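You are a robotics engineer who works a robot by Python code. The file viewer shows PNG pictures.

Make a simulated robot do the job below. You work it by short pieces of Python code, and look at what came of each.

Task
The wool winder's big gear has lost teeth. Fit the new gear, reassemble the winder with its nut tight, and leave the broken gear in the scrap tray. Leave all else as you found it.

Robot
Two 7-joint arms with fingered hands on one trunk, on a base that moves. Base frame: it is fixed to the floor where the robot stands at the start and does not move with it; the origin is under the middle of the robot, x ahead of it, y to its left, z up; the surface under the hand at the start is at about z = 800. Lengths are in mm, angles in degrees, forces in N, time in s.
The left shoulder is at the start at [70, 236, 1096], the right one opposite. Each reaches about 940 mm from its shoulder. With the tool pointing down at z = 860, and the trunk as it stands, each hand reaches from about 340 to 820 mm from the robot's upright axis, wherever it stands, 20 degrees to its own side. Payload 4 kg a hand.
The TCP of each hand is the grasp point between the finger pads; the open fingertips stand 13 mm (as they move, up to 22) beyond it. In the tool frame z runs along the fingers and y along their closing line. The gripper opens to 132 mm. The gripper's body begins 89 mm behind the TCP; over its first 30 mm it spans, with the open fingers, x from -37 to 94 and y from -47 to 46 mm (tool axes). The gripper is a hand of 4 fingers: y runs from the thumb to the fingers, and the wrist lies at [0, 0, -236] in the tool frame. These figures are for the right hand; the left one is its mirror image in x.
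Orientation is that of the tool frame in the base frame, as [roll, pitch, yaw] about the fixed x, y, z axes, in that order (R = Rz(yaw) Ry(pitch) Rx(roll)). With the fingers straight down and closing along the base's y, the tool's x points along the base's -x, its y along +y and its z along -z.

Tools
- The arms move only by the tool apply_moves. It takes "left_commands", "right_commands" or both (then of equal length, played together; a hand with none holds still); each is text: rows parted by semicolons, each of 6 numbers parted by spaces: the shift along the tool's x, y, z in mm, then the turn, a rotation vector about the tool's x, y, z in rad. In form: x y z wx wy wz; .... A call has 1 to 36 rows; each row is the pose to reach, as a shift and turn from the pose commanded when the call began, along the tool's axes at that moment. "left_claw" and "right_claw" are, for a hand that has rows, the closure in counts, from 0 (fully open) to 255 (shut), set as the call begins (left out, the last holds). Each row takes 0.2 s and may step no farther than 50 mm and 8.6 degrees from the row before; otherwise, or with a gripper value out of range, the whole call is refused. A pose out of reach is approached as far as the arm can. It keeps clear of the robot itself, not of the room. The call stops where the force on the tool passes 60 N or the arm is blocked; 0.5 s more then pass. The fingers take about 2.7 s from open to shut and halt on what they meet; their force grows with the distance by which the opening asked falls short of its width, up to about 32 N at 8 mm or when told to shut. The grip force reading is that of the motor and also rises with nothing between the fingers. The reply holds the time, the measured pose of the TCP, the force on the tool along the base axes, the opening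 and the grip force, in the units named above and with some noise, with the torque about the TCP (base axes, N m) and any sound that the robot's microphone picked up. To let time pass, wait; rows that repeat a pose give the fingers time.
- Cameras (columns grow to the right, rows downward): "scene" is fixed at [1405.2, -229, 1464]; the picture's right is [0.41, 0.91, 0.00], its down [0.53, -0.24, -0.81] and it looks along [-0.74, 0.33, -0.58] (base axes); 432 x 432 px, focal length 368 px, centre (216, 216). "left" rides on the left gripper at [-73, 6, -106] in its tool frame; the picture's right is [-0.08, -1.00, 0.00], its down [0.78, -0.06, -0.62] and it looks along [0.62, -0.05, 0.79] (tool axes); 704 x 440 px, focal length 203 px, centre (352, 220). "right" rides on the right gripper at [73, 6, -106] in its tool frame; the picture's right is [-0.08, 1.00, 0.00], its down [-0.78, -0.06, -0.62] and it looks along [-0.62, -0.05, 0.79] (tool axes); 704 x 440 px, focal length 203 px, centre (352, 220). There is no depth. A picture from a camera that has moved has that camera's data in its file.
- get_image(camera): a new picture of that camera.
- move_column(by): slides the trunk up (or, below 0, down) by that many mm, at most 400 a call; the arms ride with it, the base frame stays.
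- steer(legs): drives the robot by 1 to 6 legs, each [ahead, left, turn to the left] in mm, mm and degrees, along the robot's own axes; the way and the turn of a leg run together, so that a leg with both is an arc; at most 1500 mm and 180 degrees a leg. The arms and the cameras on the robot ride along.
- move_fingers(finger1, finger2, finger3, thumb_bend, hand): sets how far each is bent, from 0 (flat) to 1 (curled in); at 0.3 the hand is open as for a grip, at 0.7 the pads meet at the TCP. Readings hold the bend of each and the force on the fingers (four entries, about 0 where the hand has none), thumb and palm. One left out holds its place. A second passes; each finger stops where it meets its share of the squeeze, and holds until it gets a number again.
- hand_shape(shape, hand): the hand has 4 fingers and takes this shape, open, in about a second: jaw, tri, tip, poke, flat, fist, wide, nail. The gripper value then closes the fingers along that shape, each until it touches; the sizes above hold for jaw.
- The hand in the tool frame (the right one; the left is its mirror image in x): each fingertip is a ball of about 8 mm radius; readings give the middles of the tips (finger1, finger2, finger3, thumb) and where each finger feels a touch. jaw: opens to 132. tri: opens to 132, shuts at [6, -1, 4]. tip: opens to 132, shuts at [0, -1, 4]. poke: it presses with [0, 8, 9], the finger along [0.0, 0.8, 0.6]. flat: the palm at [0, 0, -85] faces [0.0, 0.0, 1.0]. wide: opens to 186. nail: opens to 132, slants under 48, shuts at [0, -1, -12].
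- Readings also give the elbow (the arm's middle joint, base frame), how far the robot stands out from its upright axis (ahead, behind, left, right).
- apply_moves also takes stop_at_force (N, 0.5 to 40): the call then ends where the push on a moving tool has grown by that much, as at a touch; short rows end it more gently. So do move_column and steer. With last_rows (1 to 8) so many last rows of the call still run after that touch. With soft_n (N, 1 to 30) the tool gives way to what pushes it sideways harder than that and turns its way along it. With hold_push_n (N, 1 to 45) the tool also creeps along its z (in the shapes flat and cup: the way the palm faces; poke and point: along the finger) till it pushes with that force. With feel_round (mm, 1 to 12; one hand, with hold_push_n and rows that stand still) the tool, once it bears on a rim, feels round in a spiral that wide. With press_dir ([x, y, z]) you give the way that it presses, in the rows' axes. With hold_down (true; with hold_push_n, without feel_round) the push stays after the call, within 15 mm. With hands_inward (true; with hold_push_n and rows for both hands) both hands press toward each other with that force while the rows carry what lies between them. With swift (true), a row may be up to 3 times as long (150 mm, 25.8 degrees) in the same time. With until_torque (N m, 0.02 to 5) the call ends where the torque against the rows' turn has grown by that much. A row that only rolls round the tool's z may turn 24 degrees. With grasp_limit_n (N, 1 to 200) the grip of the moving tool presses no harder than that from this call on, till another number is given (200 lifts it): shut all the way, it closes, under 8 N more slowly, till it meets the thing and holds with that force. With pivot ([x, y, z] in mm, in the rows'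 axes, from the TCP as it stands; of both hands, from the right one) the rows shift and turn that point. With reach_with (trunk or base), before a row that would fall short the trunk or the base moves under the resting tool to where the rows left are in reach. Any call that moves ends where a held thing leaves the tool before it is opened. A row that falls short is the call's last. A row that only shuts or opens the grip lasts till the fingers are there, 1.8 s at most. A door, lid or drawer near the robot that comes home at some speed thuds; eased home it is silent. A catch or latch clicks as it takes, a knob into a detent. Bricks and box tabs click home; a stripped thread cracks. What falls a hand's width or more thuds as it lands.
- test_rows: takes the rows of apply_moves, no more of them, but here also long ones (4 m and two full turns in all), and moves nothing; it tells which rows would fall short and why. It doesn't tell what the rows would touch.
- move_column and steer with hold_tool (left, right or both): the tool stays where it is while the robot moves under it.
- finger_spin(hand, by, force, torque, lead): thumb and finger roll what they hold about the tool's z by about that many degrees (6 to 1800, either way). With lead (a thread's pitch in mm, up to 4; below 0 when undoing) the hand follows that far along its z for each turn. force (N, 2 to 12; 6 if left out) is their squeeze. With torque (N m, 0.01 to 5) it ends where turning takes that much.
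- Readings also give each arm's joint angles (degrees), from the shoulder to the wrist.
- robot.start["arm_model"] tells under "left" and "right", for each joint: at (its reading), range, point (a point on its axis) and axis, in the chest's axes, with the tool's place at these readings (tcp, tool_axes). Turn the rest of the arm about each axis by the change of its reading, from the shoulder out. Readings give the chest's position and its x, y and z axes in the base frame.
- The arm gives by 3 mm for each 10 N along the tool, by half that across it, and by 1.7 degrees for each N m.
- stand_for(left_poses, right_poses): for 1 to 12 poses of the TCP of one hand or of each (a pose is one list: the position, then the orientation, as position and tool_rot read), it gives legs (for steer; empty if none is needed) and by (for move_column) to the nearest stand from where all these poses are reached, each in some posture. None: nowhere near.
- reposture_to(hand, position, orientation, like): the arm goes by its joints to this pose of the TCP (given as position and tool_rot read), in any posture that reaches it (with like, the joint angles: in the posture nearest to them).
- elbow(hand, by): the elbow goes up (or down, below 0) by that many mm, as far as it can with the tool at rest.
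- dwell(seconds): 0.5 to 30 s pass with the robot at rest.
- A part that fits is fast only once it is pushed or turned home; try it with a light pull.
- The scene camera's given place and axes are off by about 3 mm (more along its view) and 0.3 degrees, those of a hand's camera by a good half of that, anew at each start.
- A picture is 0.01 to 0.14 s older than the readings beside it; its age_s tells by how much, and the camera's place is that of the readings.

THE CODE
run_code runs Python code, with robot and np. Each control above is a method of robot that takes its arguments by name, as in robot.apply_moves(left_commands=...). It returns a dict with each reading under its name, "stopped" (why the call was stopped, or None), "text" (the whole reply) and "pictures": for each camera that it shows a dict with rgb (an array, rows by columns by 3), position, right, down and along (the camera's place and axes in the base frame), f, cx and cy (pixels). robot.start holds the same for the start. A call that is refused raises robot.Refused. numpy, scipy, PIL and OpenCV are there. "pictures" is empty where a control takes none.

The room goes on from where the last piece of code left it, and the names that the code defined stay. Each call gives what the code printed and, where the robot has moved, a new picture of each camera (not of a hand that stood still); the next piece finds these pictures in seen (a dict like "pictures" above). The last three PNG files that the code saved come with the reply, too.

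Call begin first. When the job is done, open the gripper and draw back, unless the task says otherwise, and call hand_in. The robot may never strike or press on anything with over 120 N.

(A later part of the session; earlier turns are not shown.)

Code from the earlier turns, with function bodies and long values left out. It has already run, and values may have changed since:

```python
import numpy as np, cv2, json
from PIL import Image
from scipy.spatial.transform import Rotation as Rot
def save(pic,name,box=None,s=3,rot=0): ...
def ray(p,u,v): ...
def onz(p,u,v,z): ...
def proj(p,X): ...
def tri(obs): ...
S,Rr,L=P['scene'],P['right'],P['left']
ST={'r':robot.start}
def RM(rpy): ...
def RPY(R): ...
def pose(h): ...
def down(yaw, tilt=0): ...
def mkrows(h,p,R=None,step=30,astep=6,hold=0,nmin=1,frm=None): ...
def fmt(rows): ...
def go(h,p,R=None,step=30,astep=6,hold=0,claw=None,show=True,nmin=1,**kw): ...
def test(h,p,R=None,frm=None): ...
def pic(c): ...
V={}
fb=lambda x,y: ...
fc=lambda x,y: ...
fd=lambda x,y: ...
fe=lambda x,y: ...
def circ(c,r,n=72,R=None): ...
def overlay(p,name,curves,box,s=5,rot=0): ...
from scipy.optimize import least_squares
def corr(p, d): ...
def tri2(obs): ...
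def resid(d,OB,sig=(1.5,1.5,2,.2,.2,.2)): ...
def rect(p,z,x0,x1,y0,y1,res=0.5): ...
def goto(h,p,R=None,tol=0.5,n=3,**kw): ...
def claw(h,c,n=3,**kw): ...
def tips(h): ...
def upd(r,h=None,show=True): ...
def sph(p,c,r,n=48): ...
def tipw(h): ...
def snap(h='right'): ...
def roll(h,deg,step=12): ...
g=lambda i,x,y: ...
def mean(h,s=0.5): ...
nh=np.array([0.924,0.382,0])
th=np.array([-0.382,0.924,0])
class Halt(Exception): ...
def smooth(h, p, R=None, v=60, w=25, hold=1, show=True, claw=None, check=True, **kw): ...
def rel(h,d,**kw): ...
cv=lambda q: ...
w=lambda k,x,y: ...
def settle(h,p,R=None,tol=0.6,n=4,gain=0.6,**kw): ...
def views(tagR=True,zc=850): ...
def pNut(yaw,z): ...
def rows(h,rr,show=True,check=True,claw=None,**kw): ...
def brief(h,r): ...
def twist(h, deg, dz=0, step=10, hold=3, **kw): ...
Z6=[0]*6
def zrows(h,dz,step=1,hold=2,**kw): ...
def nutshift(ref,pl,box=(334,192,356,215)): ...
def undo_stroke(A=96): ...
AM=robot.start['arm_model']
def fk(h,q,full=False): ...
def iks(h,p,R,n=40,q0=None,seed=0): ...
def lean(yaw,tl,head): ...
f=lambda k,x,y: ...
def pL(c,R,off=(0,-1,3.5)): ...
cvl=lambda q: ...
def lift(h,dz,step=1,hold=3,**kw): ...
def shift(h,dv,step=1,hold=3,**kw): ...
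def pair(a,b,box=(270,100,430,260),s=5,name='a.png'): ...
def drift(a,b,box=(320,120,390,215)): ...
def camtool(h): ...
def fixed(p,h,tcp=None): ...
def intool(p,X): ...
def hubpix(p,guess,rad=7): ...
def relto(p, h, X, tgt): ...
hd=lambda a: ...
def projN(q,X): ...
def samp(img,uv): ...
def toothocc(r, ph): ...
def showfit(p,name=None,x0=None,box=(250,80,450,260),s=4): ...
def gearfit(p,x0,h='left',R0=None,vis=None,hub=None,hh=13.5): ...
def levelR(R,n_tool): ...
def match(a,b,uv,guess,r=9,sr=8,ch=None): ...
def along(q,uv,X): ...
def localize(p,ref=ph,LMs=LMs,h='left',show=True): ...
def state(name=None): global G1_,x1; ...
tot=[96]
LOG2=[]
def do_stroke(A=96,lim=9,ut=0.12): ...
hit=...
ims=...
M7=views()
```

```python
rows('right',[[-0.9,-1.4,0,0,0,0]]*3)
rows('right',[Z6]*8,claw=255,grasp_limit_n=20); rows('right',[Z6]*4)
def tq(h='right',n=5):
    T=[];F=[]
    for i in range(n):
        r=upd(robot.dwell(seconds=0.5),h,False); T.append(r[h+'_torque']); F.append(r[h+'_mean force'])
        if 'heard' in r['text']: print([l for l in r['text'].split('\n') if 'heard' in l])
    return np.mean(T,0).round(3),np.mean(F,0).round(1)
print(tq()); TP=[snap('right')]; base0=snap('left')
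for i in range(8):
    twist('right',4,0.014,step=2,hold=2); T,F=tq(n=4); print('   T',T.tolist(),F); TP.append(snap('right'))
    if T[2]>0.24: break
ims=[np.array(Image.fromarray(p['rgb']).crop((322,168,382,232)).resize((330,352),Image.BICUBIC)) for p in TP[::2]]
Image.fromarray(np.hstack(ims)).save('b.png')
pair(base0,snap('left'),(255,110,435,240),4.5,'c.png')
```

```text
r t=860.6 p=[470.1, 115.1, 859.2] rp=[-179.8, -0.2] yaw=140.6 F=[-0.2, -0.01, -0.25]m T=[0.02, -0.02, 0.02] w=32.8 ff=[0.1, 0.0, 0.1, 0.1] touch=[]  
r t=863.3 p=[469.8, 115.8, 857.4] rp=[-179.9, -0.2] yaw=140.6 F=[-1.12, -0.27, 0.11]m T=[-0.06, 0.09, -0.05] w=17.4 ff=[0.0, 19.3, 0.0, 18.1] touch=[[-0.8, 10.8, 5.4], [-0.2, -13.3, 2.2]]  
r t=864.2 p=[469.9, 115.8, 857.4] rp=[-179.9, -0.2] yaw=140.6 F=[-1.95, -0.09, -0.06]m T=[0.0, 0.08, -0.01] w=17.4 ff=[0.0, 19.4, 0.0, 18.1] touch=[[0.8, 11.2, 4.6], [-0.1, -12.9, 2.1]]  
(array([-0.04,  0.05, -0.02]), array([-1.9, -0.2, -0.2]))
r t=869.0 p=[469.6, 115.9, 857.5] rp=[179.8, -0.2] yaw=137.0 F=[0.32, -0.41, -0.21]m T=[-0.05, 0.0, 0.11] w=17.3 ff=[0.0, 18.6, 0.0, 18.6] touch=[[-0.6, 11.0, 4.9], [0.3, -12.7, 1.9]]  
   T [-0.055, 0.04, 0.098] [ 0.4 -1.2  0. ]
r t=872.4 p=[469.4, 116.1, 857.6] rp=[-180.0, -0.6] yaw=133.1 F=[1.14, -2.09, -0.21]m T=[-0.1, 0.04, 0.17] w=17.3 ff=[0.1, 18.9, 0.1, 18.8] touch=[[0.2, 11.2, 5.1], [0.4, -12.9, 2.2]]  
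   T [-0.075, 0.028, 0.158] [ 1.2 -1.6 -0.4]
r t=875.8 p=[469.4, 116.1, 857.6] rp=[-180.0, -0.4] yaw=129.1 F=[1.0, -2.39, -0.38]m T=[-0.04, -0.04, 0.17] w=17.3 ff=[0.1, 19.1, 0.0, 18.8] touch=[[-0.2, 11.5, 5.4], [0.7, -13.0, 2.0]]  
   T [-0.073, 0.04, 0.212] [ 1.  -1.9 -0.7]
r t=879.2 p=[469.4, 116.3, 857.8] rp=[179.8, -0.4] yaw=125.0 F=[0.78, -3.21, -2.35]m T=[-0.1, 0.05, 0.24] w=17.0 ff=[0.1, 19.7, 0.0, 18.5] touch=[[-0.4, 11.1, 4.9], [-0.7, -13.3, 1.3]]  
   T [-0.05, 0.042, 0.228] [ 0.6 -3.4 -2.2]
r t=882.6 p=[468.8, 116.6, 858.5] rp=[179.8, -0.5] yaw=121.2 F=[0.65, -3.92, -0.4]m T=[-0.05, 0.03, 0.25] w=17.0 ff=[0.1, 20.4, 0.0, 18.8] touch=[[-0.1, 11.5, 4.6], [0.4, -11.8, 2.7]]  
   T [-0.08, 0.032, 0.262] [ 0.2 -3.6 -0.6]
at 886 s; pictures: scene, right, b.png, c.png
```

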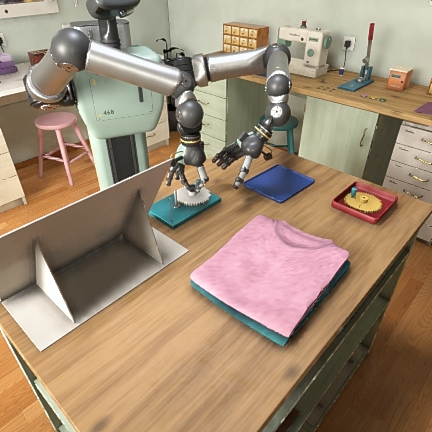

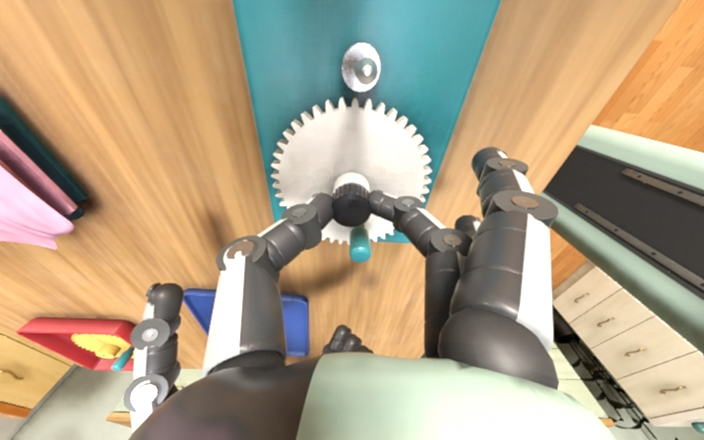

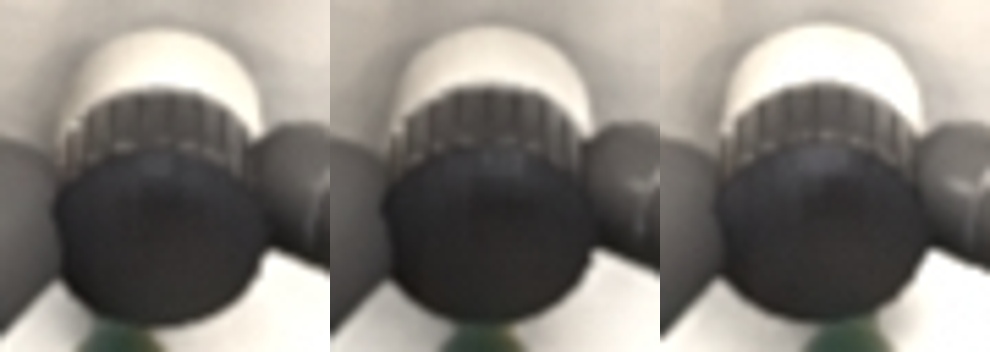

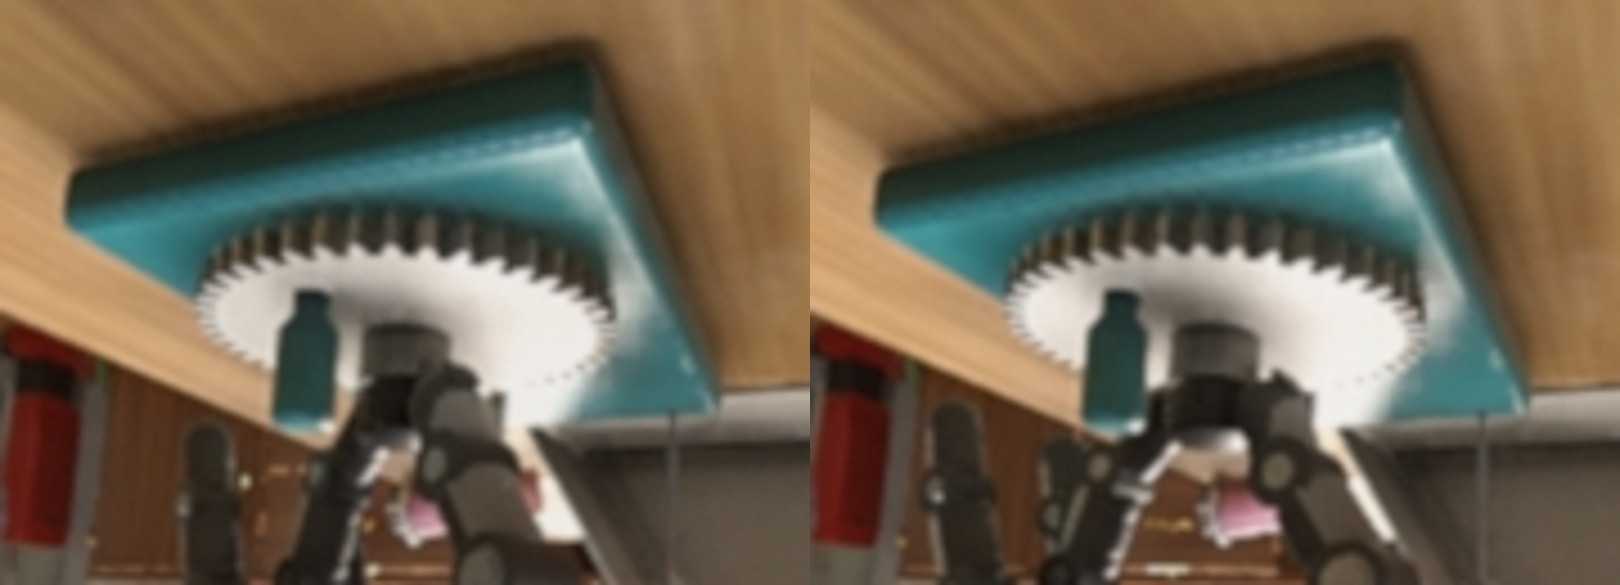

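```python
shift('right',[0,-0.5,0])
for i in range(6):
    twist('right',3,0.01,step=1.5,hold=2); T,F=tq(n=4); print('   T',T.tolist(),F); TP.append(snap('right'))
    if T[2]>0.34: break
ims=[np.array(Image.fromarray(p['rgb']).crop((322,168,382,232)).resize((270,288),Image.BICUBIC)) for p in TP[5:]]
Image.fromarray(np.hstack(ims)).save('b.png')
pair(base0,snap('left'),(255,110,435,240),4.5,'c.png')
```

```text
r t=886.5 p=[468.8, 116.5, 858.5] rp=[179.9, -0.4] yaw=121.3 F=[0.8, -2.4, -0.81]m T=[-0.07, 0.04, 0.25] w=17.0 ff=[0.0, 19.9, 0.0, 19.4] touch=[[0.1, 10.2, 5.7], [0.2, -12.8, 2.9]]  
r t=887.4 p=[468.7, 116.5, 858.5] rp=[179.9, -0.4] yaw=118.3 F=[0.55, -1.94, 0.11]m T=[-0.05, 0.04, 0.22] w=17.0 ff=[0.1, 19.7, 0.0, 19.8] touch=[[0.0, 10.6, 5.2], [0.0, -12.4, 3.5]]  
   T [-0.025, 0.045, 0.238] [ 1.1 -2.1 -0.4]
r t=890.8 p=[468.6, 116.6, 858.4] rp=[-179.8, -0.5] yaw=115.3 F=[1.25, -2.66, -0.47]m T=[-0.05, 0.04, 0.24] w=17.0 ff=[0.1, 19.8, 0.1, 19.9] touch=[[0.4, 11.1, 5.8], [-0.6, -13.4, 3.5]]  
   T [-0.06, 0.05, 0.248] [ 0.9 -2.4 -0.4]
r t=894.2 p=[468.5, 116.8, 858.5] rp=[-179.9, -0.4] yaw=112.5 F=[1.31, -1.6, -0.16]m T=[-0.08, 0.07, 0.3] w=17.1 ff=[0.1, 20.8, 0.0, 21.1] touch=[[-1.2, 11.9, 4.9], [1.3, -12.7, 2.5]]  
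   T [-0.062, 0.075, 0.302] [ 1.  -2.  -0.4]
r t=897.6 p=[468.3, 117.1, 858.6] rp=[-179.9, -0.3] yaw=109.4 F=[0.51, -1.45, -0.14]m T=[-0.06, 0.05, 0.36] w=17.0 ff=[0.0, 22.2, 0.0, 22.3] touch=[[-0.9, 10.8, 4.8], [0.3, -13.1, 3.3]]  
   T [-0.065, 0.052, 0.38] [ 0.6 -1.2 -0.4]
at 901 s; pictures: scene, right, b.png, c.png
```

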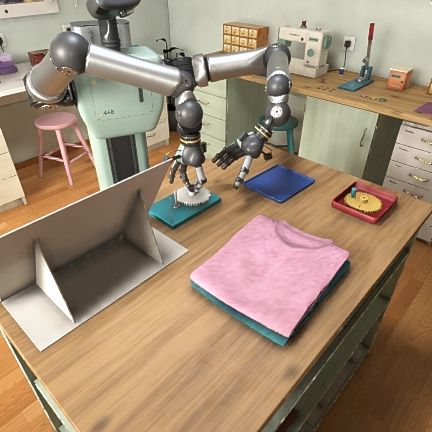

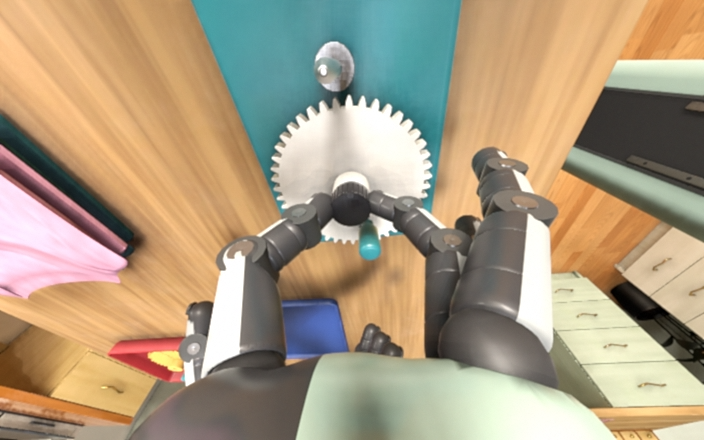

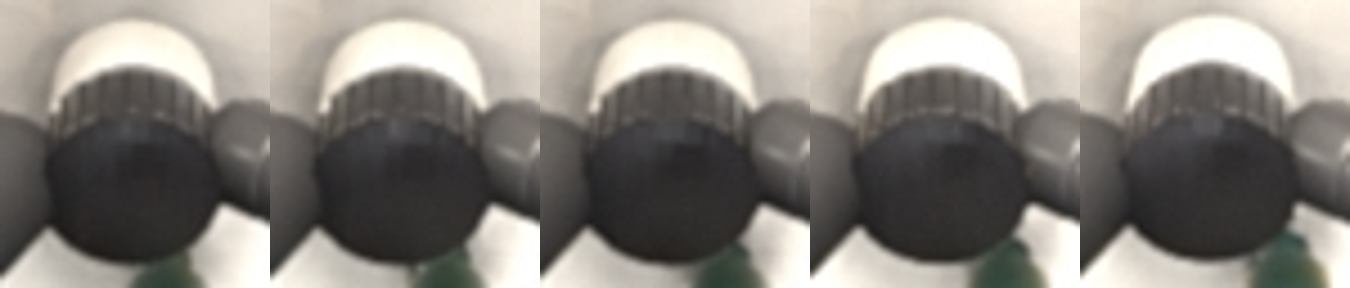

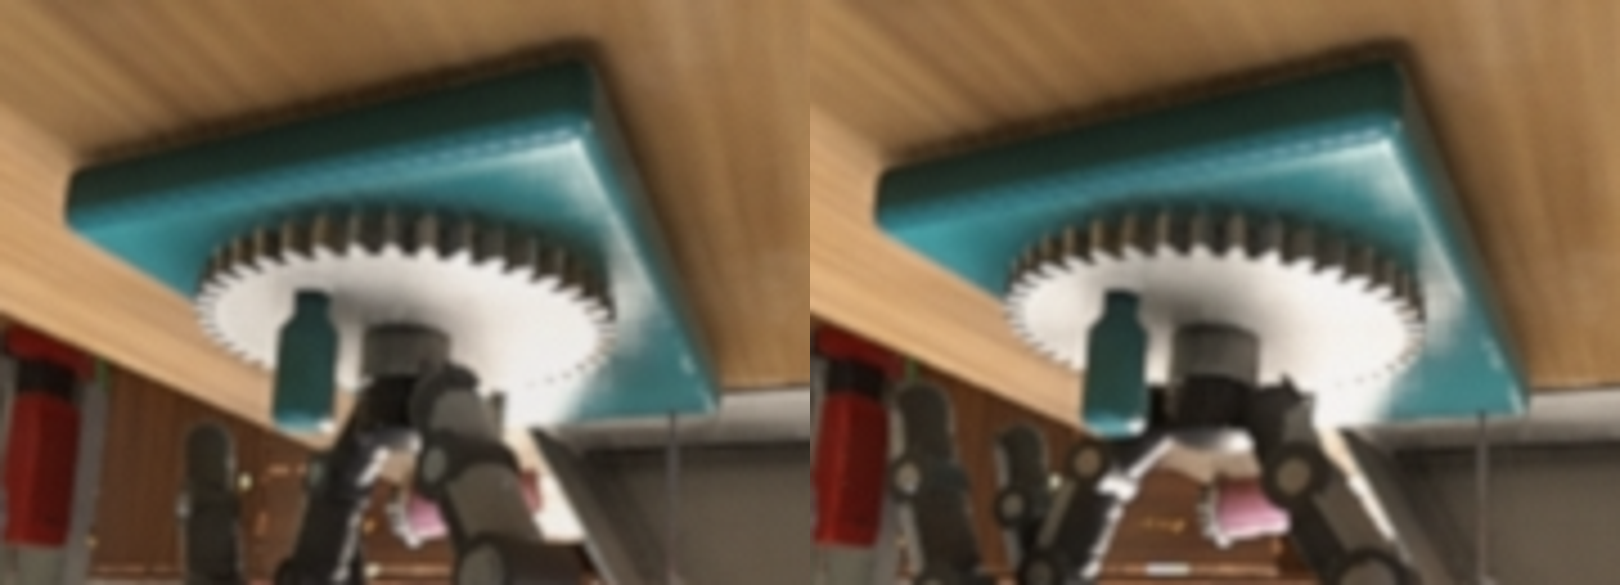

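```python
rows('right',[Z6]*4,claw=185,grasp_limit_n=200)
M8=views(); pair(V['r'],M8[0],(290,140,410,250),7,'b.png')
zrows('right',-50,step=5,stop_at_force=5)
V['s']=snap('right')
smooth('right',[420,20,960],down(112),v=100)
smooth('right',[440,-150,940],down(112),v=100); tips('right')
V['t']=snap('right')
smooth('right',[450,-200,920],down(112),v=80)
V['u']=snap('right')
Image.fromarray(np.hstack([V['t']['rgb'][:260,220:480],V['u']['rgb'][:260,220:480]])).resize((1560,780),Image.BICUBIC).save('c.png')
```

```text
r t=903.4 p=[468.5, 116.5, 858.8] rp=[-179.8, -0.3] yaw=108.8 F=[0.02, -0.09, -0.6]m T=[-0.03, 0.01, 0.01] w=37.1 ff=[0.0, 0.0, 0.1, 0.0] touch=[]  
r t=907.0 p=[467.6, 115.6, 909.0] rp=[-179.8, -0.3] yaw=108.8 F=[-0.31, 0.17, -0.36]m T=[0.03, 0.0, 0.01] w=37.1 ff=[0.0, 0.0, 0.0, 0.0] touch=[]  
t=909.8 right p=[419.8, 19.2, 957.8] rot=[-179.8, -0.2, -68.4] F=[0.6, -0.5, 0.5] T=[0.01, 0.01, 0.04] w=37.1 g=0.0 ff=[0.0, 0.1, 0.0, 0.0, 0.1, 0.0]
  > right joints allow a turn about the tool's z of: [180.0, -170.0]
t=913.0 right p=[441.2, -149.5, 940.7] rot=[-179.9, -0.1, -67.9] F=[0.0, 0.1, 1.1] T=[0.01, 0.03, 0.01] w=37.1 g=0.0 ff=[0.1, 0.0, 0.0, 0.1, 0.0, 0.1]
  > right joints allow a turn about the tool's z of: [200.0, -150.0]
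right tips [[23.2, 98.9, -9.1], [-0.2, 26.2, 5.0], [-23.4, 101.8, -12.0], [0.2, -27.8, 3.1]] bend [0.04, 0.59, 0.01, 0.59] J [135.8, 33.2, -116.0, 120.5, -71.8, 32.5, -28.3] elbow [291.2, -404.7, 1299.1]
t=914.9 right p=[449.9, -200.3, 920.2] rot=[180.0, 0.3, -67.8] F=[-0.6, -0.4, 0.4] T=[0.0, 0.02, -0.02] w=37.1 g=0.0 ff=[0.1, 0.0, 0.0, 0.0, 0.0, 0.0]
  > right joints allow a turn about the tool's z of: [210.0, -140.0]
at 915 s; pictures: scene, right, a.png, b.png, c.png
```

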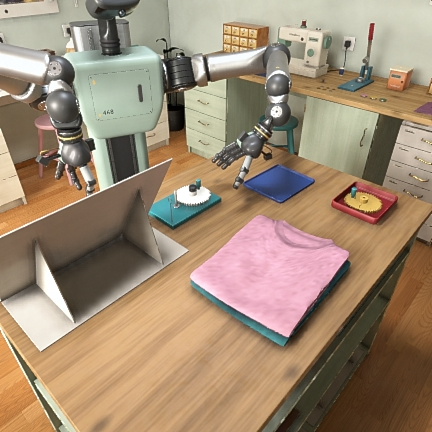

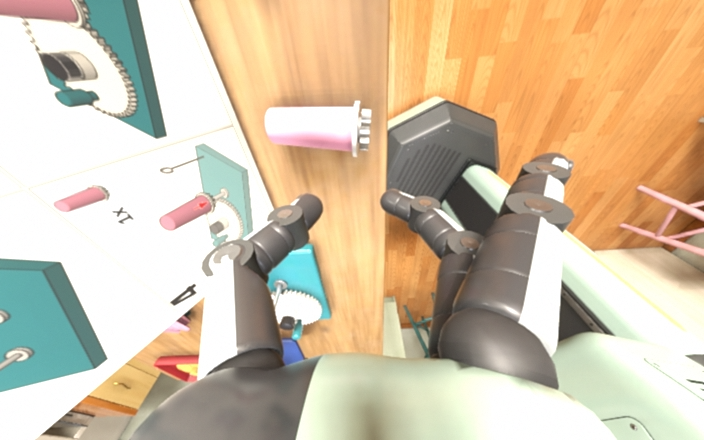

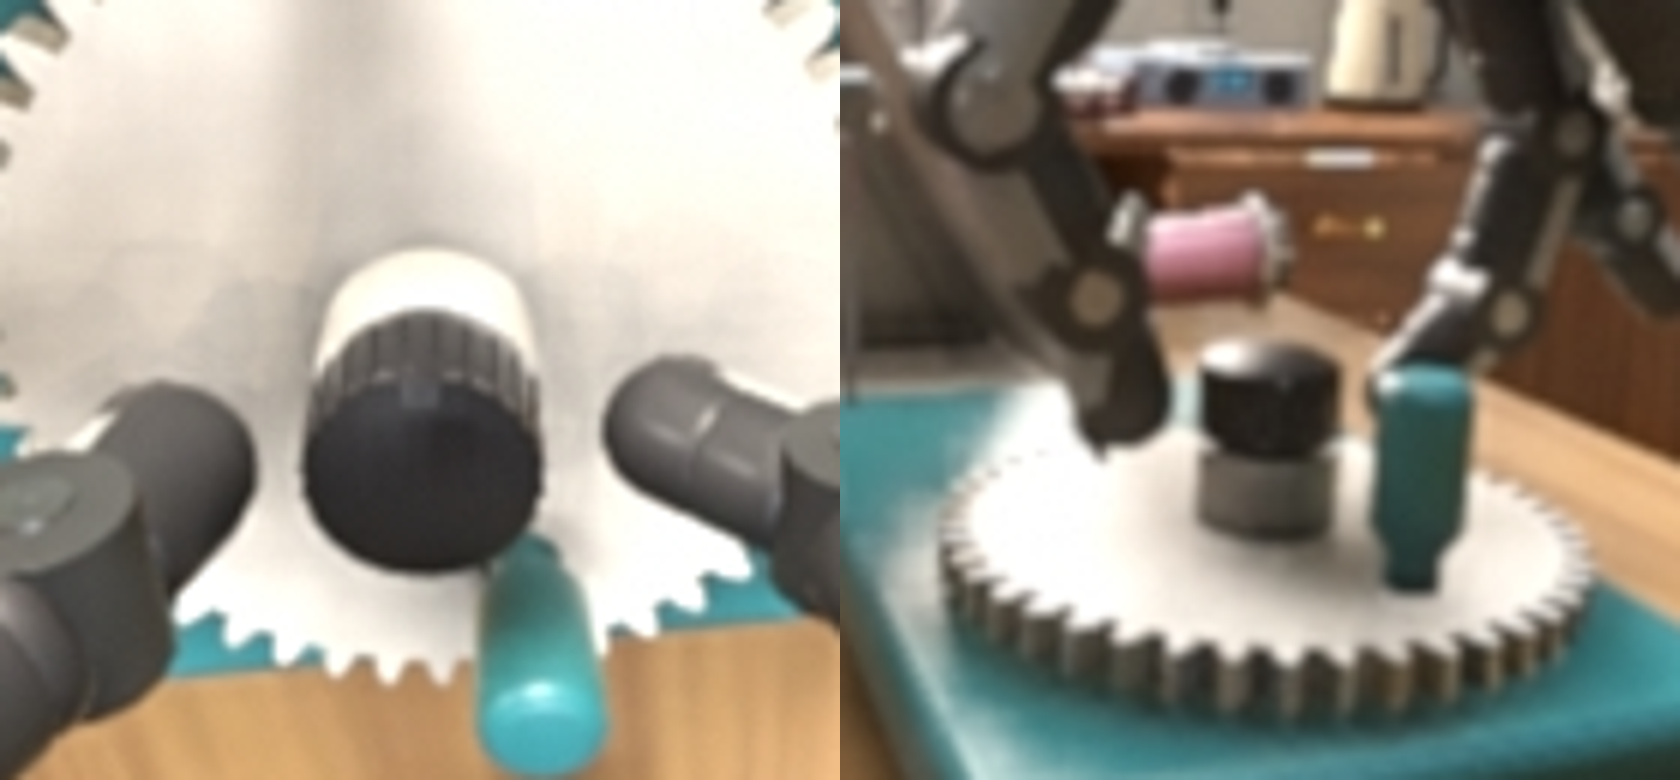

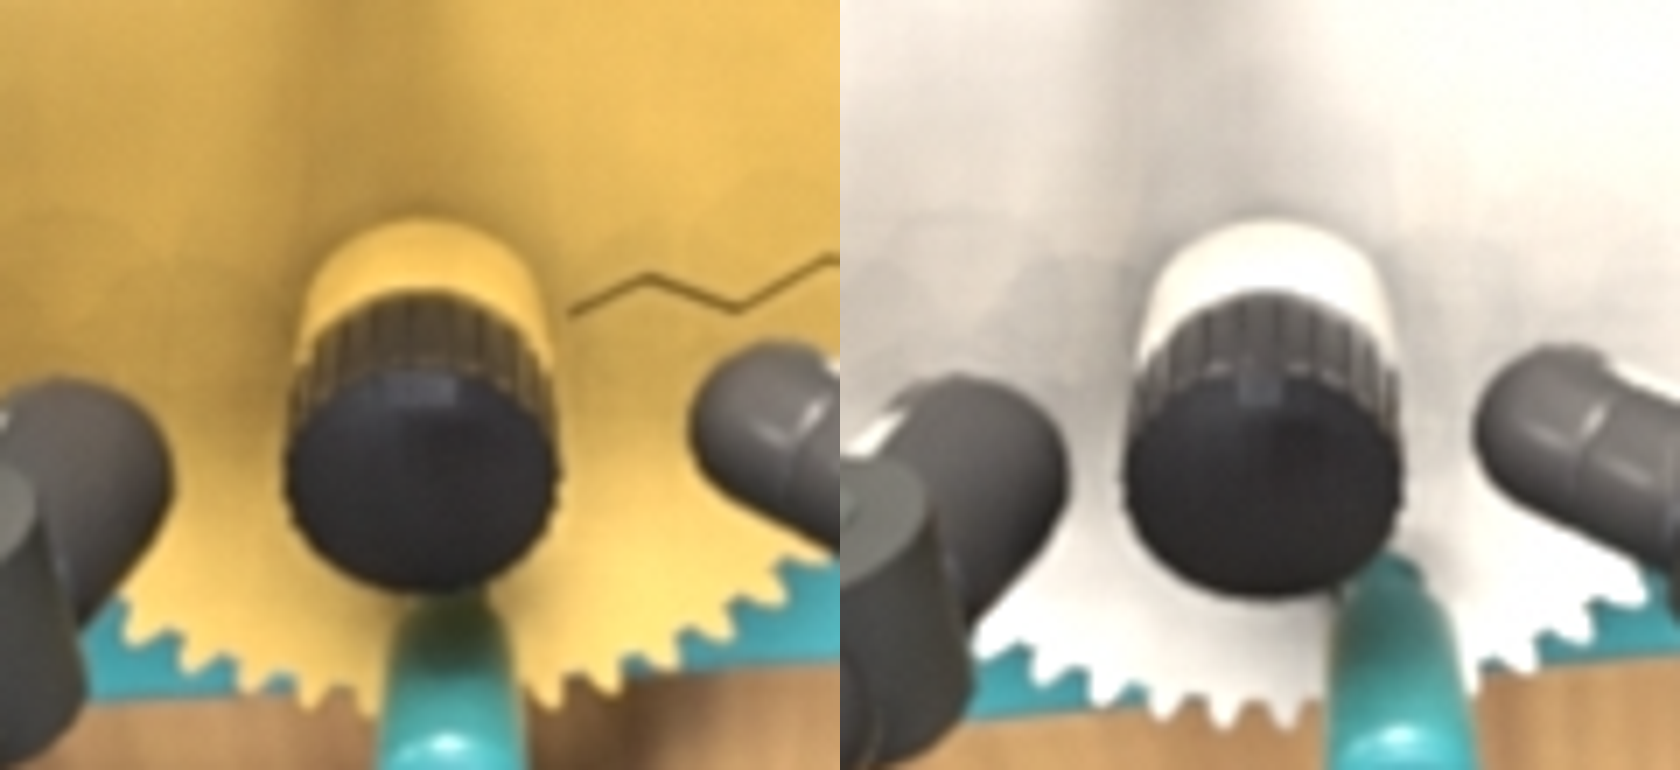

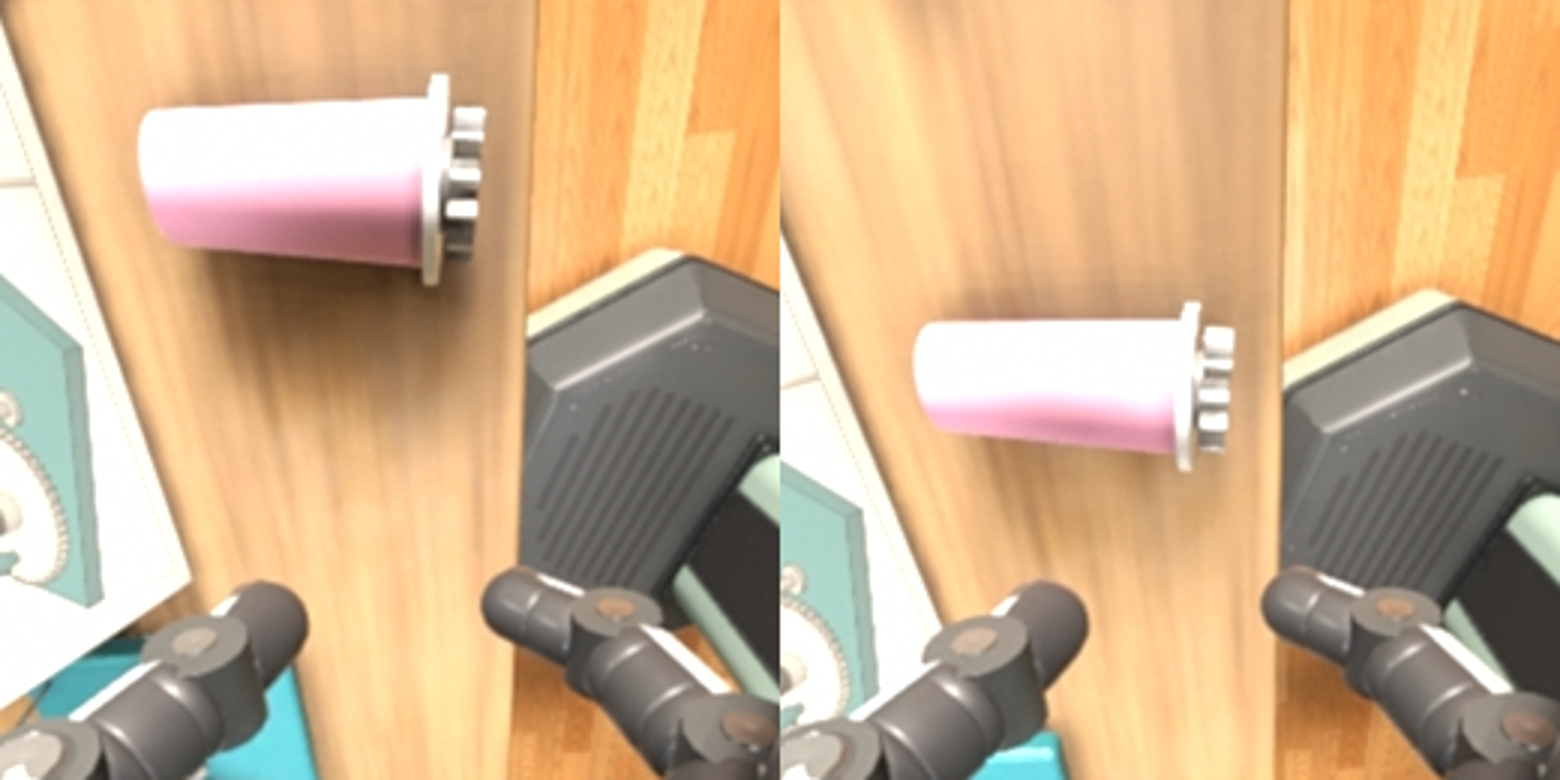

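```python
def axR(a):
    a=np.array(a,float)/np.linalg.norm(a); x=np.cross([0.1,0.2,1] if abs(a[2])<0.9 else [1,0,0],a); x/=np.linalg.norm(x); return np.c_[x,np.cross(a,x),a]
PROF=[(0,18.7),(8,18.7),(10,24),(13,24),(13,19.5),(92,15)]
def spoolcv(b,a):
    R=axR(a); a=R[:,2]; return [circ(b+a*s,r,R=R) for s,r in PROF]+[[b,b+a*92]]
q=fixed(V['u'],'right'); F=onz(q,356,128.7,824); T=onz(q,269.5,125.7,815.2); print(F,T,np.linalg.norm(T-F))
q2=fixed(V['t'],'right'); F2=onz(q2,220+436/3,179/3,824); T2=onz(q2,220+160/3,178/3,815.2); print(F2,T2,np.linalg.norm(T2-F2))
a=(T+T2-F-F2); a/=np.linalg.norm(a); b=(F+F2)/2-a*11.5; print(b,a,np.degrees(np.arctan2(a[1],a[0])),np.degrees(np.arcsin(a[2])))
i1=overlay(q,None,spoolcv(b,a),(250,80,390,180),6); i2=overlay(q2,None,spoolcv(b,a),(250,10,390,110),6)
Image.fromarray(np.hstack([i1,i2])).save('a.png')
SB,SA=b,a
# card plane and table edge
print('n of top',(b+92*a)@nh,'n of pinion',b@nh,'t',b@th)
print('card foot',onz(q,234,126,800)@nh,onz(q,274,230,800)@nh,'table edge',onz(q,388,100,800)@nh)
```

```text
[ 452.14 -223.72  824.  ] [ 532.1  -198.59  815.2 ] 84.27880330165365
[ 451.49 -224.61  824.  ] [ 529.7  -199.89  815.2 ] 82.4967267365776
[ 440.91 -227.6   825.21] [ 0.95  0.3  -0.11] 17.493081520001272 -6.057770669347589
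n of top 411.58381462103404 n of pinion 320.45492233930634 t -378.73086912875084
card foot 458.6886251362295 462.8669624846758 table edge 299.55366739330515
at 915 s; pictures: a.png
```

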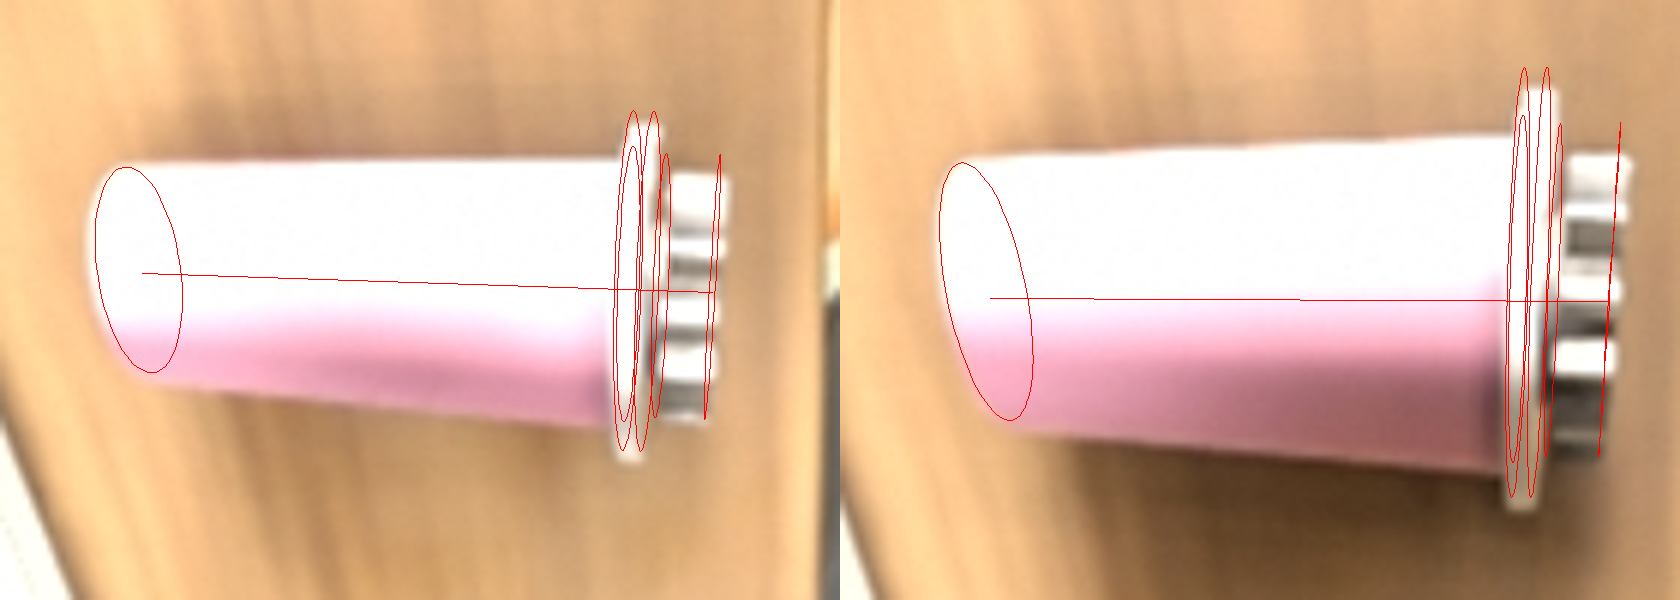

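```python
F0=(F+F2)/2+th*1.3; T0=(T+T2)/2+th*0.2; SA=(T0-F0)/np.linalg.norm(T0-F0); SB=F0-SA*11.5
HD=np.degrees(np.arctan2(SA[1],SA[0])); print(HD)
RP=down(HD+180,6); print(RP[:,0],SA)
gp=SB+SA*52; pP=gp-RP@[0,-1,4.5]; print(gp,pP)
def side(H,pitch=0): return down(H+180,-90+pitch)
def testpath(h,poses):
    p0,R0=pose(h); rr=[np.r_[R0.T@(np.array(p)-p0),Rot.from_matrix(R0.T@R).as_rotvec()] for p,R in poses]
    r=robot.test_rows(**{h+'_commands':fmt(rr)}); print(r['text'])
PATH=[([470,-205,940],down(150)),([480,-210,900],RP),(pP,RP),(pP+[0,0,30],RP),([480,-180,868],down(205,-25)),([465,-140,868],down(215,-55)),([450,-100,868],side(42)),([440,-60,945],side(42)),([496,50,945],side(42)),([496,50,878],side(42)),([430,-10,890],side(42))]
testpath('right',PATH)
qq=np.array(ST['r']['right_joint angles'])
for p_,R_ in PATH[2::2]:
    print(np.round(p_)); iks('right',np.array(p_,float),R_,5,q0=qq)
```

```text
16.736907580270305
[ 0.95  0.29 -0.1 ] [ 0.95  0.29 -0.11]
[ 489.89 -211.37  819.73] [ 490.62 -212.19  824.21]
right hand would fall short: row 6, 7, 8, 9, 10, 11 (row 6: joint 4 at its end (1 is at the shoulder); short by 23.0 mm and 18.0 degrees; another posture of the arm reaches the last pose; with reach_with the robot looks for a place from which the rows are in reach)
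right fingertips at the last pose, as now bent (base frame): [[490.0, -89.0, 912.0], [452.0, -26.0, 890.0], [490.0, -93.0, 866.0], [414.0, 13.0, 890.0]]
[ 491. -212.  824.]
   [ 122.   33. -128.  108.  -68.   24. -128.] margin 16.0 elbow [ 340. -405. 1238.]
   [ -58.  147.   52.  108.  -68.   24. -128.] margin 0.0 elbow [ 340. -405. 1238.]
[ 480 -180  868]
   [ 120.   54. -112.  135.  -66.   -6. -125.] margin 9.0 elbow [ 274. -501. 1196.]
   [ -43.  133.   46.  136.  -51.   -4. -123.] margin 8.0 elbow [ 260. -476. 1262.]
[ 450 -100  868]
   [ 23.  72. -79. 139.  35.  -6. 129.] margin 5.0 elbow [ 130. -558.  971.]
   [ 10.  71. -64. 139.  30.  -5. 128.] margin 5.0 elbow [ 110. -556.  957.]
[496  50 945]
   [ 122.  -10. -142.  136.  -72. -102.  -46.] margin 5.0 elbow [ 372. -160. 1252.]
   [ 14.  31. -47. 137.   6. -36. 117.] margin 7.0 elbow [ 164. -396.  797.]
   [ 27.  39. -64. 137.  19. -36. 121.] margin 7.0 elbow [ 215. -433.  842.]
[430 -10 890]
   [ 28.  55. -87. 143.  41. -21. 113.] margin 1.0 elbow [ 178. -504.  895.]
   [ 17.  54. -74. 143.  34. -20. 112.] margin 1.0 elbow [ 147. -500.  877.]
at 915 s; pictures: scene
```

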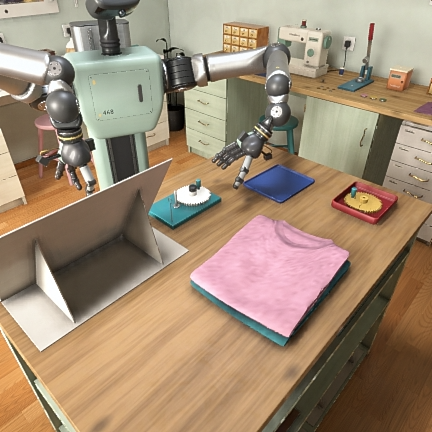

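```python
def track(h,poses,q0,off=np.zeros(3),nsub=5):
    rg=np.array(AM[h]['range']); mid=rg.mean(1); half=(rg[:,1]-rg[:,0])/2; q=np.array(q0,float); out=[]; prev=None
    for p,R in poses:
        p=np.array(p,float)-off
        subs=[(p,R)] if prev is None else [(prev[0]+(p-prev[0])*t,prev[1]@Rot.from_rotvec(Rot.from_matrix(prev[1].T@R).as_rotvec()*t).as_matrix()) for t in np.arange(1,nsub+1)/nsub]
        for pp,RR in subs:
            qp=q.copy()
            def f(x):
                a,B=fk(h,x); return np.r_[a-pp,Rot.from_matrix(B@RR.T).as_rotvec()*300,1.0*((x-mid)/half)**6,0.01*(x-qp)]
            s=least_squares(f,np.clip(q,rg[:,0]+.1,rg[:,1]-.1),bounds=(rg[:,0],rg[:,1]),max_nfev=40); q=s.x
        out.append((q.round(0),round(np.linalg.norm(s.fun[:6]),1),round(np.min(half-np.abs(q-mid))))); prev=(p,R)
    return out
for back,up in [(150,0),(220,0),(220,-100),(150,-100)]:
    print('back',back,'up',up)
    for o in track('right',PATH[2:],qq,np.array([-back,0,up]),3): print('  ',o)
print('stool',onz(S,70,183,0),onz(S,45,172,0),'drawers',onz(S,205,155,0),onz(S,20,205,0))
```

```text
back 150 up 0
   (array([ 114.,   13., -138.,   65.,  -67.,   42., -149.]), np.float64(0.0), 9)
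   (array([ 116.,   13., -137.,   64.,  -71.,   43., -151.]), np.float64(0.0), 10)
   (array([ 115.,   42., -115.,  104.,  -58.,    1., -142.]), np.float64(0.0), 26)
   (array([ 106.,   60., -119.,  122.,  -21.,  -21., -166.]), np.float64(0.0), 6)
   (array([ 104.,   46., -147.,  109.,   41.,  -10., -172.]), np.float64(87.7), 0)
   (array([ 119.,   45., -147.,  125.,   32.,  -26., -172.]), np.float64(62.3), 0)
   (array([ 111.,   21., -147.,  110.,   46.,  -38., -172.]), np.float64(16.1), 0)
   (array([ 102.,   19., -147.,  103.,   47.,  -36., -172.]), np.float64(34.7), 0)
   (array([ 112.,   32., -147.,  121.,   38.,  -35., -172.]), np.float64(74.9), 0)
back 220 up 0
   (array([ 102.,   -1., -147.,   30.,  -74.,   56., -167.]), np.float64(13.3), 0)
   (array([ 105.,   -1., -147.,   31.,  -77.,   57., -168.]), np.float64(16.0), 0)
   (array([ 114.,   33., -119.,   86.,  -53.,    9., -149.]), np.float64(0.0), 23)
   (array([ 109.,   51., -124.,  108.,  -16.,  -13., -164.]), np.float64(0.0), 8)
   (array([  98.,   39., -147.,   95.,   50.,   -9., -172.]), np.float64(45.9), 0)
   (array([ 112.,   39., -147.,  110.,   41.,  -20., -172.]), np.float64(32.7), 0)
   (array([ 103.,   23., -139.,   96.,   41.,  -29., -171.]), np.float64(0.0), 1)
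   (array([  96.,   17., -146.,   89.,   50.,  -30., -172.]), np.float64(0.0), 0)
   (array([ 105.,   29., -147.,  105.,   45.,  -27., -172.]), np.float64(43.6), 0)
back 220 up -100
   (array([ 112.,   -0., -147.,   34.,  -82.,   59., -172.]), np.float64(26.3), 0)
   (array([ 116.,    0., -147.,   36.,  -83.,   60., -172.]), np.float64(32.3), 0)
   (array([ 125.,   31., -121.,   83.,  -58.,   19., -148.]), np.float64(0.0), 24)
   (array([ 118.,   52., -117.,  109.,  -29.,   -7., -157.]), np.float64(0.0), 15)
   (array([ 115.,   46., -147.,  110.,   38.,  -14., -172.]), np.float64(26.4), 0)
   (array([ 123.,   44., -145.,  117.,   34.,  -22., -172.]), np.float64(0.0), 0)
   (array([ 113.,   28., -132.,  102.,   26.,  -28., -164.]), np.float64(0.0), 8)
   (array([ 107.,   25., -137.,   99.,   36.,  -29., -169.]), np.float64(0.0), 3)
   (array([ 117.,   33., -147.,  115.,   41.,  -30., -172.]), np.float64(13.5), 0)
back 150 up -100
   (array([ 124.,    8., -145.,   63.,  -70.,   55., -153.]), np.float64(0.0), 2)
   (array([ 126.,    6., -147.,   60.,  -73.,   59., -157.]), np.float64(0.0), 0)
   (array([ 129.,   39., -118.,  101.,  -61.,   14., -141.]), np.float64(0.0), 23)
   (array([ 116.,   61., -110.,  123.,  -36.,  -13., -155.]), np.float64(0.0), 17)
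   (array([ 122.,   53., -147.,  124.,   28.,  -18., -172.]), np.float64(56.6), 0)
   (array([ 130.,   50., -147.,  131.,   28.,  -27., -172.]), np.float64(20.5), 0)
   (array([ 118.,   30., -136.,  116.,   31.,  -37., -169.]), np.float64(0.0), 3)
   (array([ 114.,   22., -147.,  112.,   46.,  -39., -172.]), np.float64(5.4), 0)
   (array([ 123.,   36., -147.,  129.,   35.,  -37., -172.]), np.float64(37.9), 0)
stool [-1310.95  -250.4      0.  ] [-1577.14  -415.75     0.  ] drawers [-1326.17   892.54     0.  ] [-1138.31  -609.34     0.  ]
at 915 s; pictures: none, as the robot has not moved
```

```python
RP=down(HD,-6); print(RP[:,0],SA)
S0=59; gp=SB+SA*S0; pP=gp-RP@[0,-1,4.5]
PATH=[([470,-205,940],down(60)),([490,-210,900],RP),(pP,RP),(pP+[0,0,30],RP),([495,-190,880],down(20,25)),([480,-160,905],down(25,55)),([470,-130,920],down(30,90)),([440,-20,950],down(30,90)),([492,48,950],down(30,90)),([492,48,908],down(30,90)),([430,10,920],down(30,90))]
testpath('right',PATH)
for back,up in [(0,0),(100,0),(150,0),(100,-80),(100,100)]:
    print('back',back,'up',up)
    for o in track('right',PATH[1:],qq,np.array([-back,0,up]),3): print('  ',o)
```

```text
[-0.95 -0.29  0.1 ] [ 0.95  0.29 -0.11]
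right hand would fall short: row 6, 7, 8, 9, 10, 11 (row 6: joint 4 at its end (1 is at the shoulder); short by 21.0 mm and 16.0 degrees; the last pose is in reach with the trunk moved by 50.0 mm; with reach_with the robot looks for a place from which the rows are in reach)
right fingertips at the last pose, as now bent (base frame): [[374.0, 92.0, 897.0], [422.0, 35.0, 920.0], [369.0, 93.0, 943.0], [447.0, -12.0, 920.0]]
back 0 up 0
   (array([ 132.,   32., -128.,  107.,  -72.,   34.,   51.]), np.float64(0.0), 12)
   (array([ 121.,   32., -127.,  106.,  -69.,   24.,   52.]), np.float64(0.0), 15)
   (array([ 125.,   32., -127.,  106.,  -70.,   28.,   51.]), np.float64(0.0), 14)
   (array([ 124.,   53., -115.,  133.,  -65.,   -5.,   59.]), np.float64(0.0), 11)
   (array([ 34.,  51., -18., 144., -84., -36.,  31.]), np.float64(31.9), 0)
   (array([-10., -23.,  35., 144., -78., -19., -62.]), np.float64(12.4), 0)
   (array([-32., -23.,  -7., 144., -40., -28., -94.]), np.float64(34.6), 0)
   (array([ -12.,   -2.,  -36.,  139.,    7.,  -39., -103.]), np.float64(0.0), 5)
   (array([ -9.,  10., -42., 135.,  15., -31., -97.]), np.float64(0.0), 9)
   (array([  42.,   32., -110.,  144.,   84.,  -30.,  -96.]), np.float64(8.2), 0)
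back 100 up 0
   (array([ 125.,   20., -132.,   80.,  -73.,   40.,   35.]), np.float64(0.0), 11)
   (array([ 115.,   21., -130.,   79.,  -70.,   32.,   37.]), np.float64(0.0), 14)
   (array([ 119.,   20., -131.,   79.,  -71.,   36.,   36.]), np.float64(0.0), 13)
   (array([ 118.,   46., -114.,  112.,  -62.,   -1.,   46.]), np.float64(0.0), 22)
   (array([ 100.,   65., -101.,  133.,  -40.,  -32.,   29.]), np.float64(0.0), 11)
   (array([  61.,   67., -100.,  132.,   39.,  -24.,  -37.]), np.float64(0.0), 12)
   (array([ 55.,  47., -96., 137.,  50., -42., -57.]), np.float64(0.0), 7)
   (array([ 57.,  35., -91., 123.,  43., -46., -51.]), np.float64(0.0), 21)
   (array([ 52.,  34., -91., 120.,  45., -40., -54.]), np.float64(0.0), 24)
   (array([ 44.,  40., -91., 133.,  53., -39., -67.]), np.float64(0.0), 11)
back 150 up 0
   (array([ 120.,   11., -138.,   61.,  -75.,   48.,   25.]), np.float64(0.0), 9)
   (array([ 111.,   12., -133.,   60.,  -72.,   39.,   27.]), np.float64(0.0), 12)
   (array([ 114.,   11., -135.,   60.,  -73.,   43.,   26.]), np.float64(0.0), 11)
   (array([ 115.,   41., -113.,  100.,  -61.,    1.,   40.]), np.float64(0.0), 23)
   (array([  99.,   61., -101.,  123.,  -37.,  -28.,   25.]), np.float64(0.0), 21)
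   (array([ 65.,  64., -99., 124.,  34., -23., -29.]), np.float64(0.0), 20)
   (array([ 61.,  48., -93., 129.,  39., -41., -43.]), np.float64(0.0), 15)
   (array([ 61.,  34., -89., 115.,  33., -43., -39.]), np.float64(0.0), 29)
   (array([ 56.,  33., -89., 112.,  37., -37., -43.]), np.float64(0.0), 32)
   (array([ 51.,  41., -89., 126.,  44., -39., -53.]), np.float64(0.0), 18)
back 100 up -80
   (array([ 134.,   14., -139.,   75.,  -76.,   53.,   29.]), np.float64(0.0), 8)
   (array([ 125.,   18., -134.,   78.,  -72.,   42.,   35.]), np.float64(0.0), 12)
   (array([ 129.,   16., -136.,   77.,  -73.,   47.,   33.]), np.float64(0.0), 11)
   (array([ 130.,   43., -116.,  110.,  -64.,    9.,   48.]), np.float64(0.0), 20)
   (array([ 116.,   63., -102.,  133.,  -51.,  -23.,   41.]), np.float64(0.0), 11)
   (array([  76.,   72., -101.,  138.,   27.,  -32.,  -25.]), np.float64(0.0), 6)
   (array([ 72.,  50., -96., 142.,  39., -55., -41.]), np.float64(0.0), 2)
   (array([ 74.,  37., -92., 128.,  30., -57., -33.]), np.float64(0.0), 16)
   (array([ 67.,  36., -94., 126.,  40., -52., -44.]), np.float64(0.0), 18)
   (array([ 61.,  41., -94., 140.,  54., -53., -62.]), np.float64(0.0), 4)
back 100 up 100
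   (array([ 112.,   23., -127.,   80.,  -71.,   28.,   37.]), np.float64(0.0), 13)
   (array([ 102.,   22., -125.,   74.,  -68.,   22.,   35.]), np.float64(0.0), 16)
   (array([ 106.,   22., -126.,   76.,  -69.,   25.,   36.]), np.float64(0.0), 15)
   (array([ 101.,   47., -110.,  110.,  -58.,  -14.,   40.]), np.float64(0.0), 26)
   (array([  79.,   65., -101.,  128.,  -18.,  -39.,    7.]), np.float64(0.0), 16)
   (array([ 46.,  60., -98., 120.,  47., -14., -42.]), np.float64(0.0), 24)
   (array([ 40.,  45., -92., 125.,  51., -27., -60.]), np.float64(0.0), 19)
   (array([ 42.,  32., -87., 113.,  45., -30., -57.]), np.float64(0.0), 31)
   (array([ 37.,  31., -86., 108.,  45., -24., -57.]), np.float64(0.0), 36)
   (array([ 30.,  39., -86., 121.,  50., -23., -66.]), np.float64(0.0), 23)
at 915 s; pictures: scene
```

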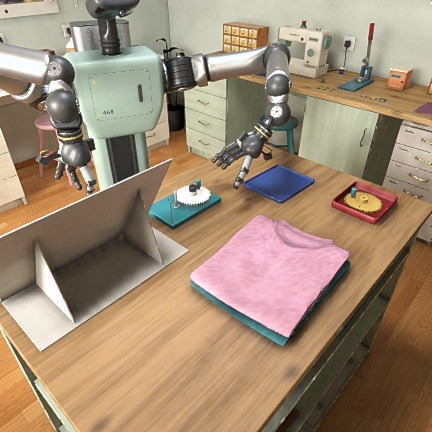

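```python
upd(robot.move_column(by=80)); 
upd(robot.steer(legs=[[-140,0,0]])); print(ST['r']['robot x, y, heading'],ST['r']['chest position'])
upd(robot.hand_shape(shape='jaw',hand='right'),'right')
smooth('right',[400,-205,970],down(70),v=100,w=35,claw=135)
smooth('right',[470,-210,930],RP,v=100,w=35); tips('right')
V['v']=p=snap('right'); q=fixed(p,'right'); overlay(q,'a.png',spoolcv(SB,SA),(280,60,440,220),6)
testpath('right',PATH[1:])
```

```text
t=917.0 left p=[483.0, 231.9, 966.3] rot=[179.7, -42.0, -94.9] F=[0.5, -1.1, -0.4] T=[0.01, -0.03, 0.0] w=131.6 g=0.1 ff=[0.0, 0.0, 0.0, 0.1, 0.1, 0.0]
t=917.0 right p=[449.5, -199.9, 999.4] rot=[179.9, 0.2, -67.8] F=[0.8, -0.6, -0.6] T=[-0.02, 0.04, 0.03] w=37.1 g=0.0 ff=[0.1, 0.0, 0.1, 0.0, 0.1, 0.0]
t=918.7 left p=[342.7, 232.0, 969.5] rot=[179.9, -42.0, -95.0] F=[-0.6, 0.2, 0.3] T=[0.04, -0.01, 0.02] w=131.6 g=0.1 ff=[0.1, 0.0, 0.1, 0.0, 0.1, 0.0]
t=918.7 right p=[311.2, -199.6, 1001.4] rot=[-179.9, 0.2, -67.8] F=[-0.4, -0.2, 1.2] T=[0.02, 0.0, -0.01] w=37.1 g=0.1 ff=[0.1, 0.0, 0.0, 0.1, 0.0, 0.0]
[-137.9, -1.4, 0.2] [-136.8, 1.0, 1171.5]
t=919.6 right p=[311.3, -200.4, 999.5] rot=[180.0, 0.2, -67.8] F=[-0.1, -0.5, -0.1] T=[0.0, -0.01, 0.01] w=131.5 g=0.1 ff=[0.1, 0.0, 0.0, 0.0, 0.1, 0.0]
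t=922.0 right p=[401.5, -205.0, 971.2] rot=[-179.8, -0.1, -110.0] F=[-0.1, 0.0, -0.2] T=[0.02, 0.01, -0.01] w=62.5 g=0.0 ff=[0.0, 0.0, 0.0, 0.0, 0.1, 0.0]
  > right joints allow a turn about the tool's z of: [180.0, -170.0]
t=924.9 right p=[469.2, -209.3, 930.3] rot=[179.7, -6.4, -163.3] F=[0.0, 0.4, -0.1] T=[0.03, 0.0, -0.01] w=62.5 g=0.1 ff=[0.0, 0.1, 0.0, 0.0, 0.0, 0.0]
  > right joints allow a turn about the tool's z of: [140.0, -210.0]
right tips [[23.3, 38.5, 4.3], [0.1, 38.5, 4.7], [-22.9, 39.7, 4.8], [-0.2, -41.6, 3.6]] bend [0.51, 0.51, 0.51, 0.51] J [115.1, 20.6, -125.2, 73.6, -77.6, 33.1, 30.9] elbow [242.4, -332.8, 1295.5]
every row is in reach
right fingertips at the last pose, as now bent (base frame): [[415.0, 47.0, 896.0], [415.0, 47.0, 919.0], [415.0, 47.0, 942.0], [454.0, -23.0, 919.0]]
at 925 s; pictures: scene, right, left, a.png
```

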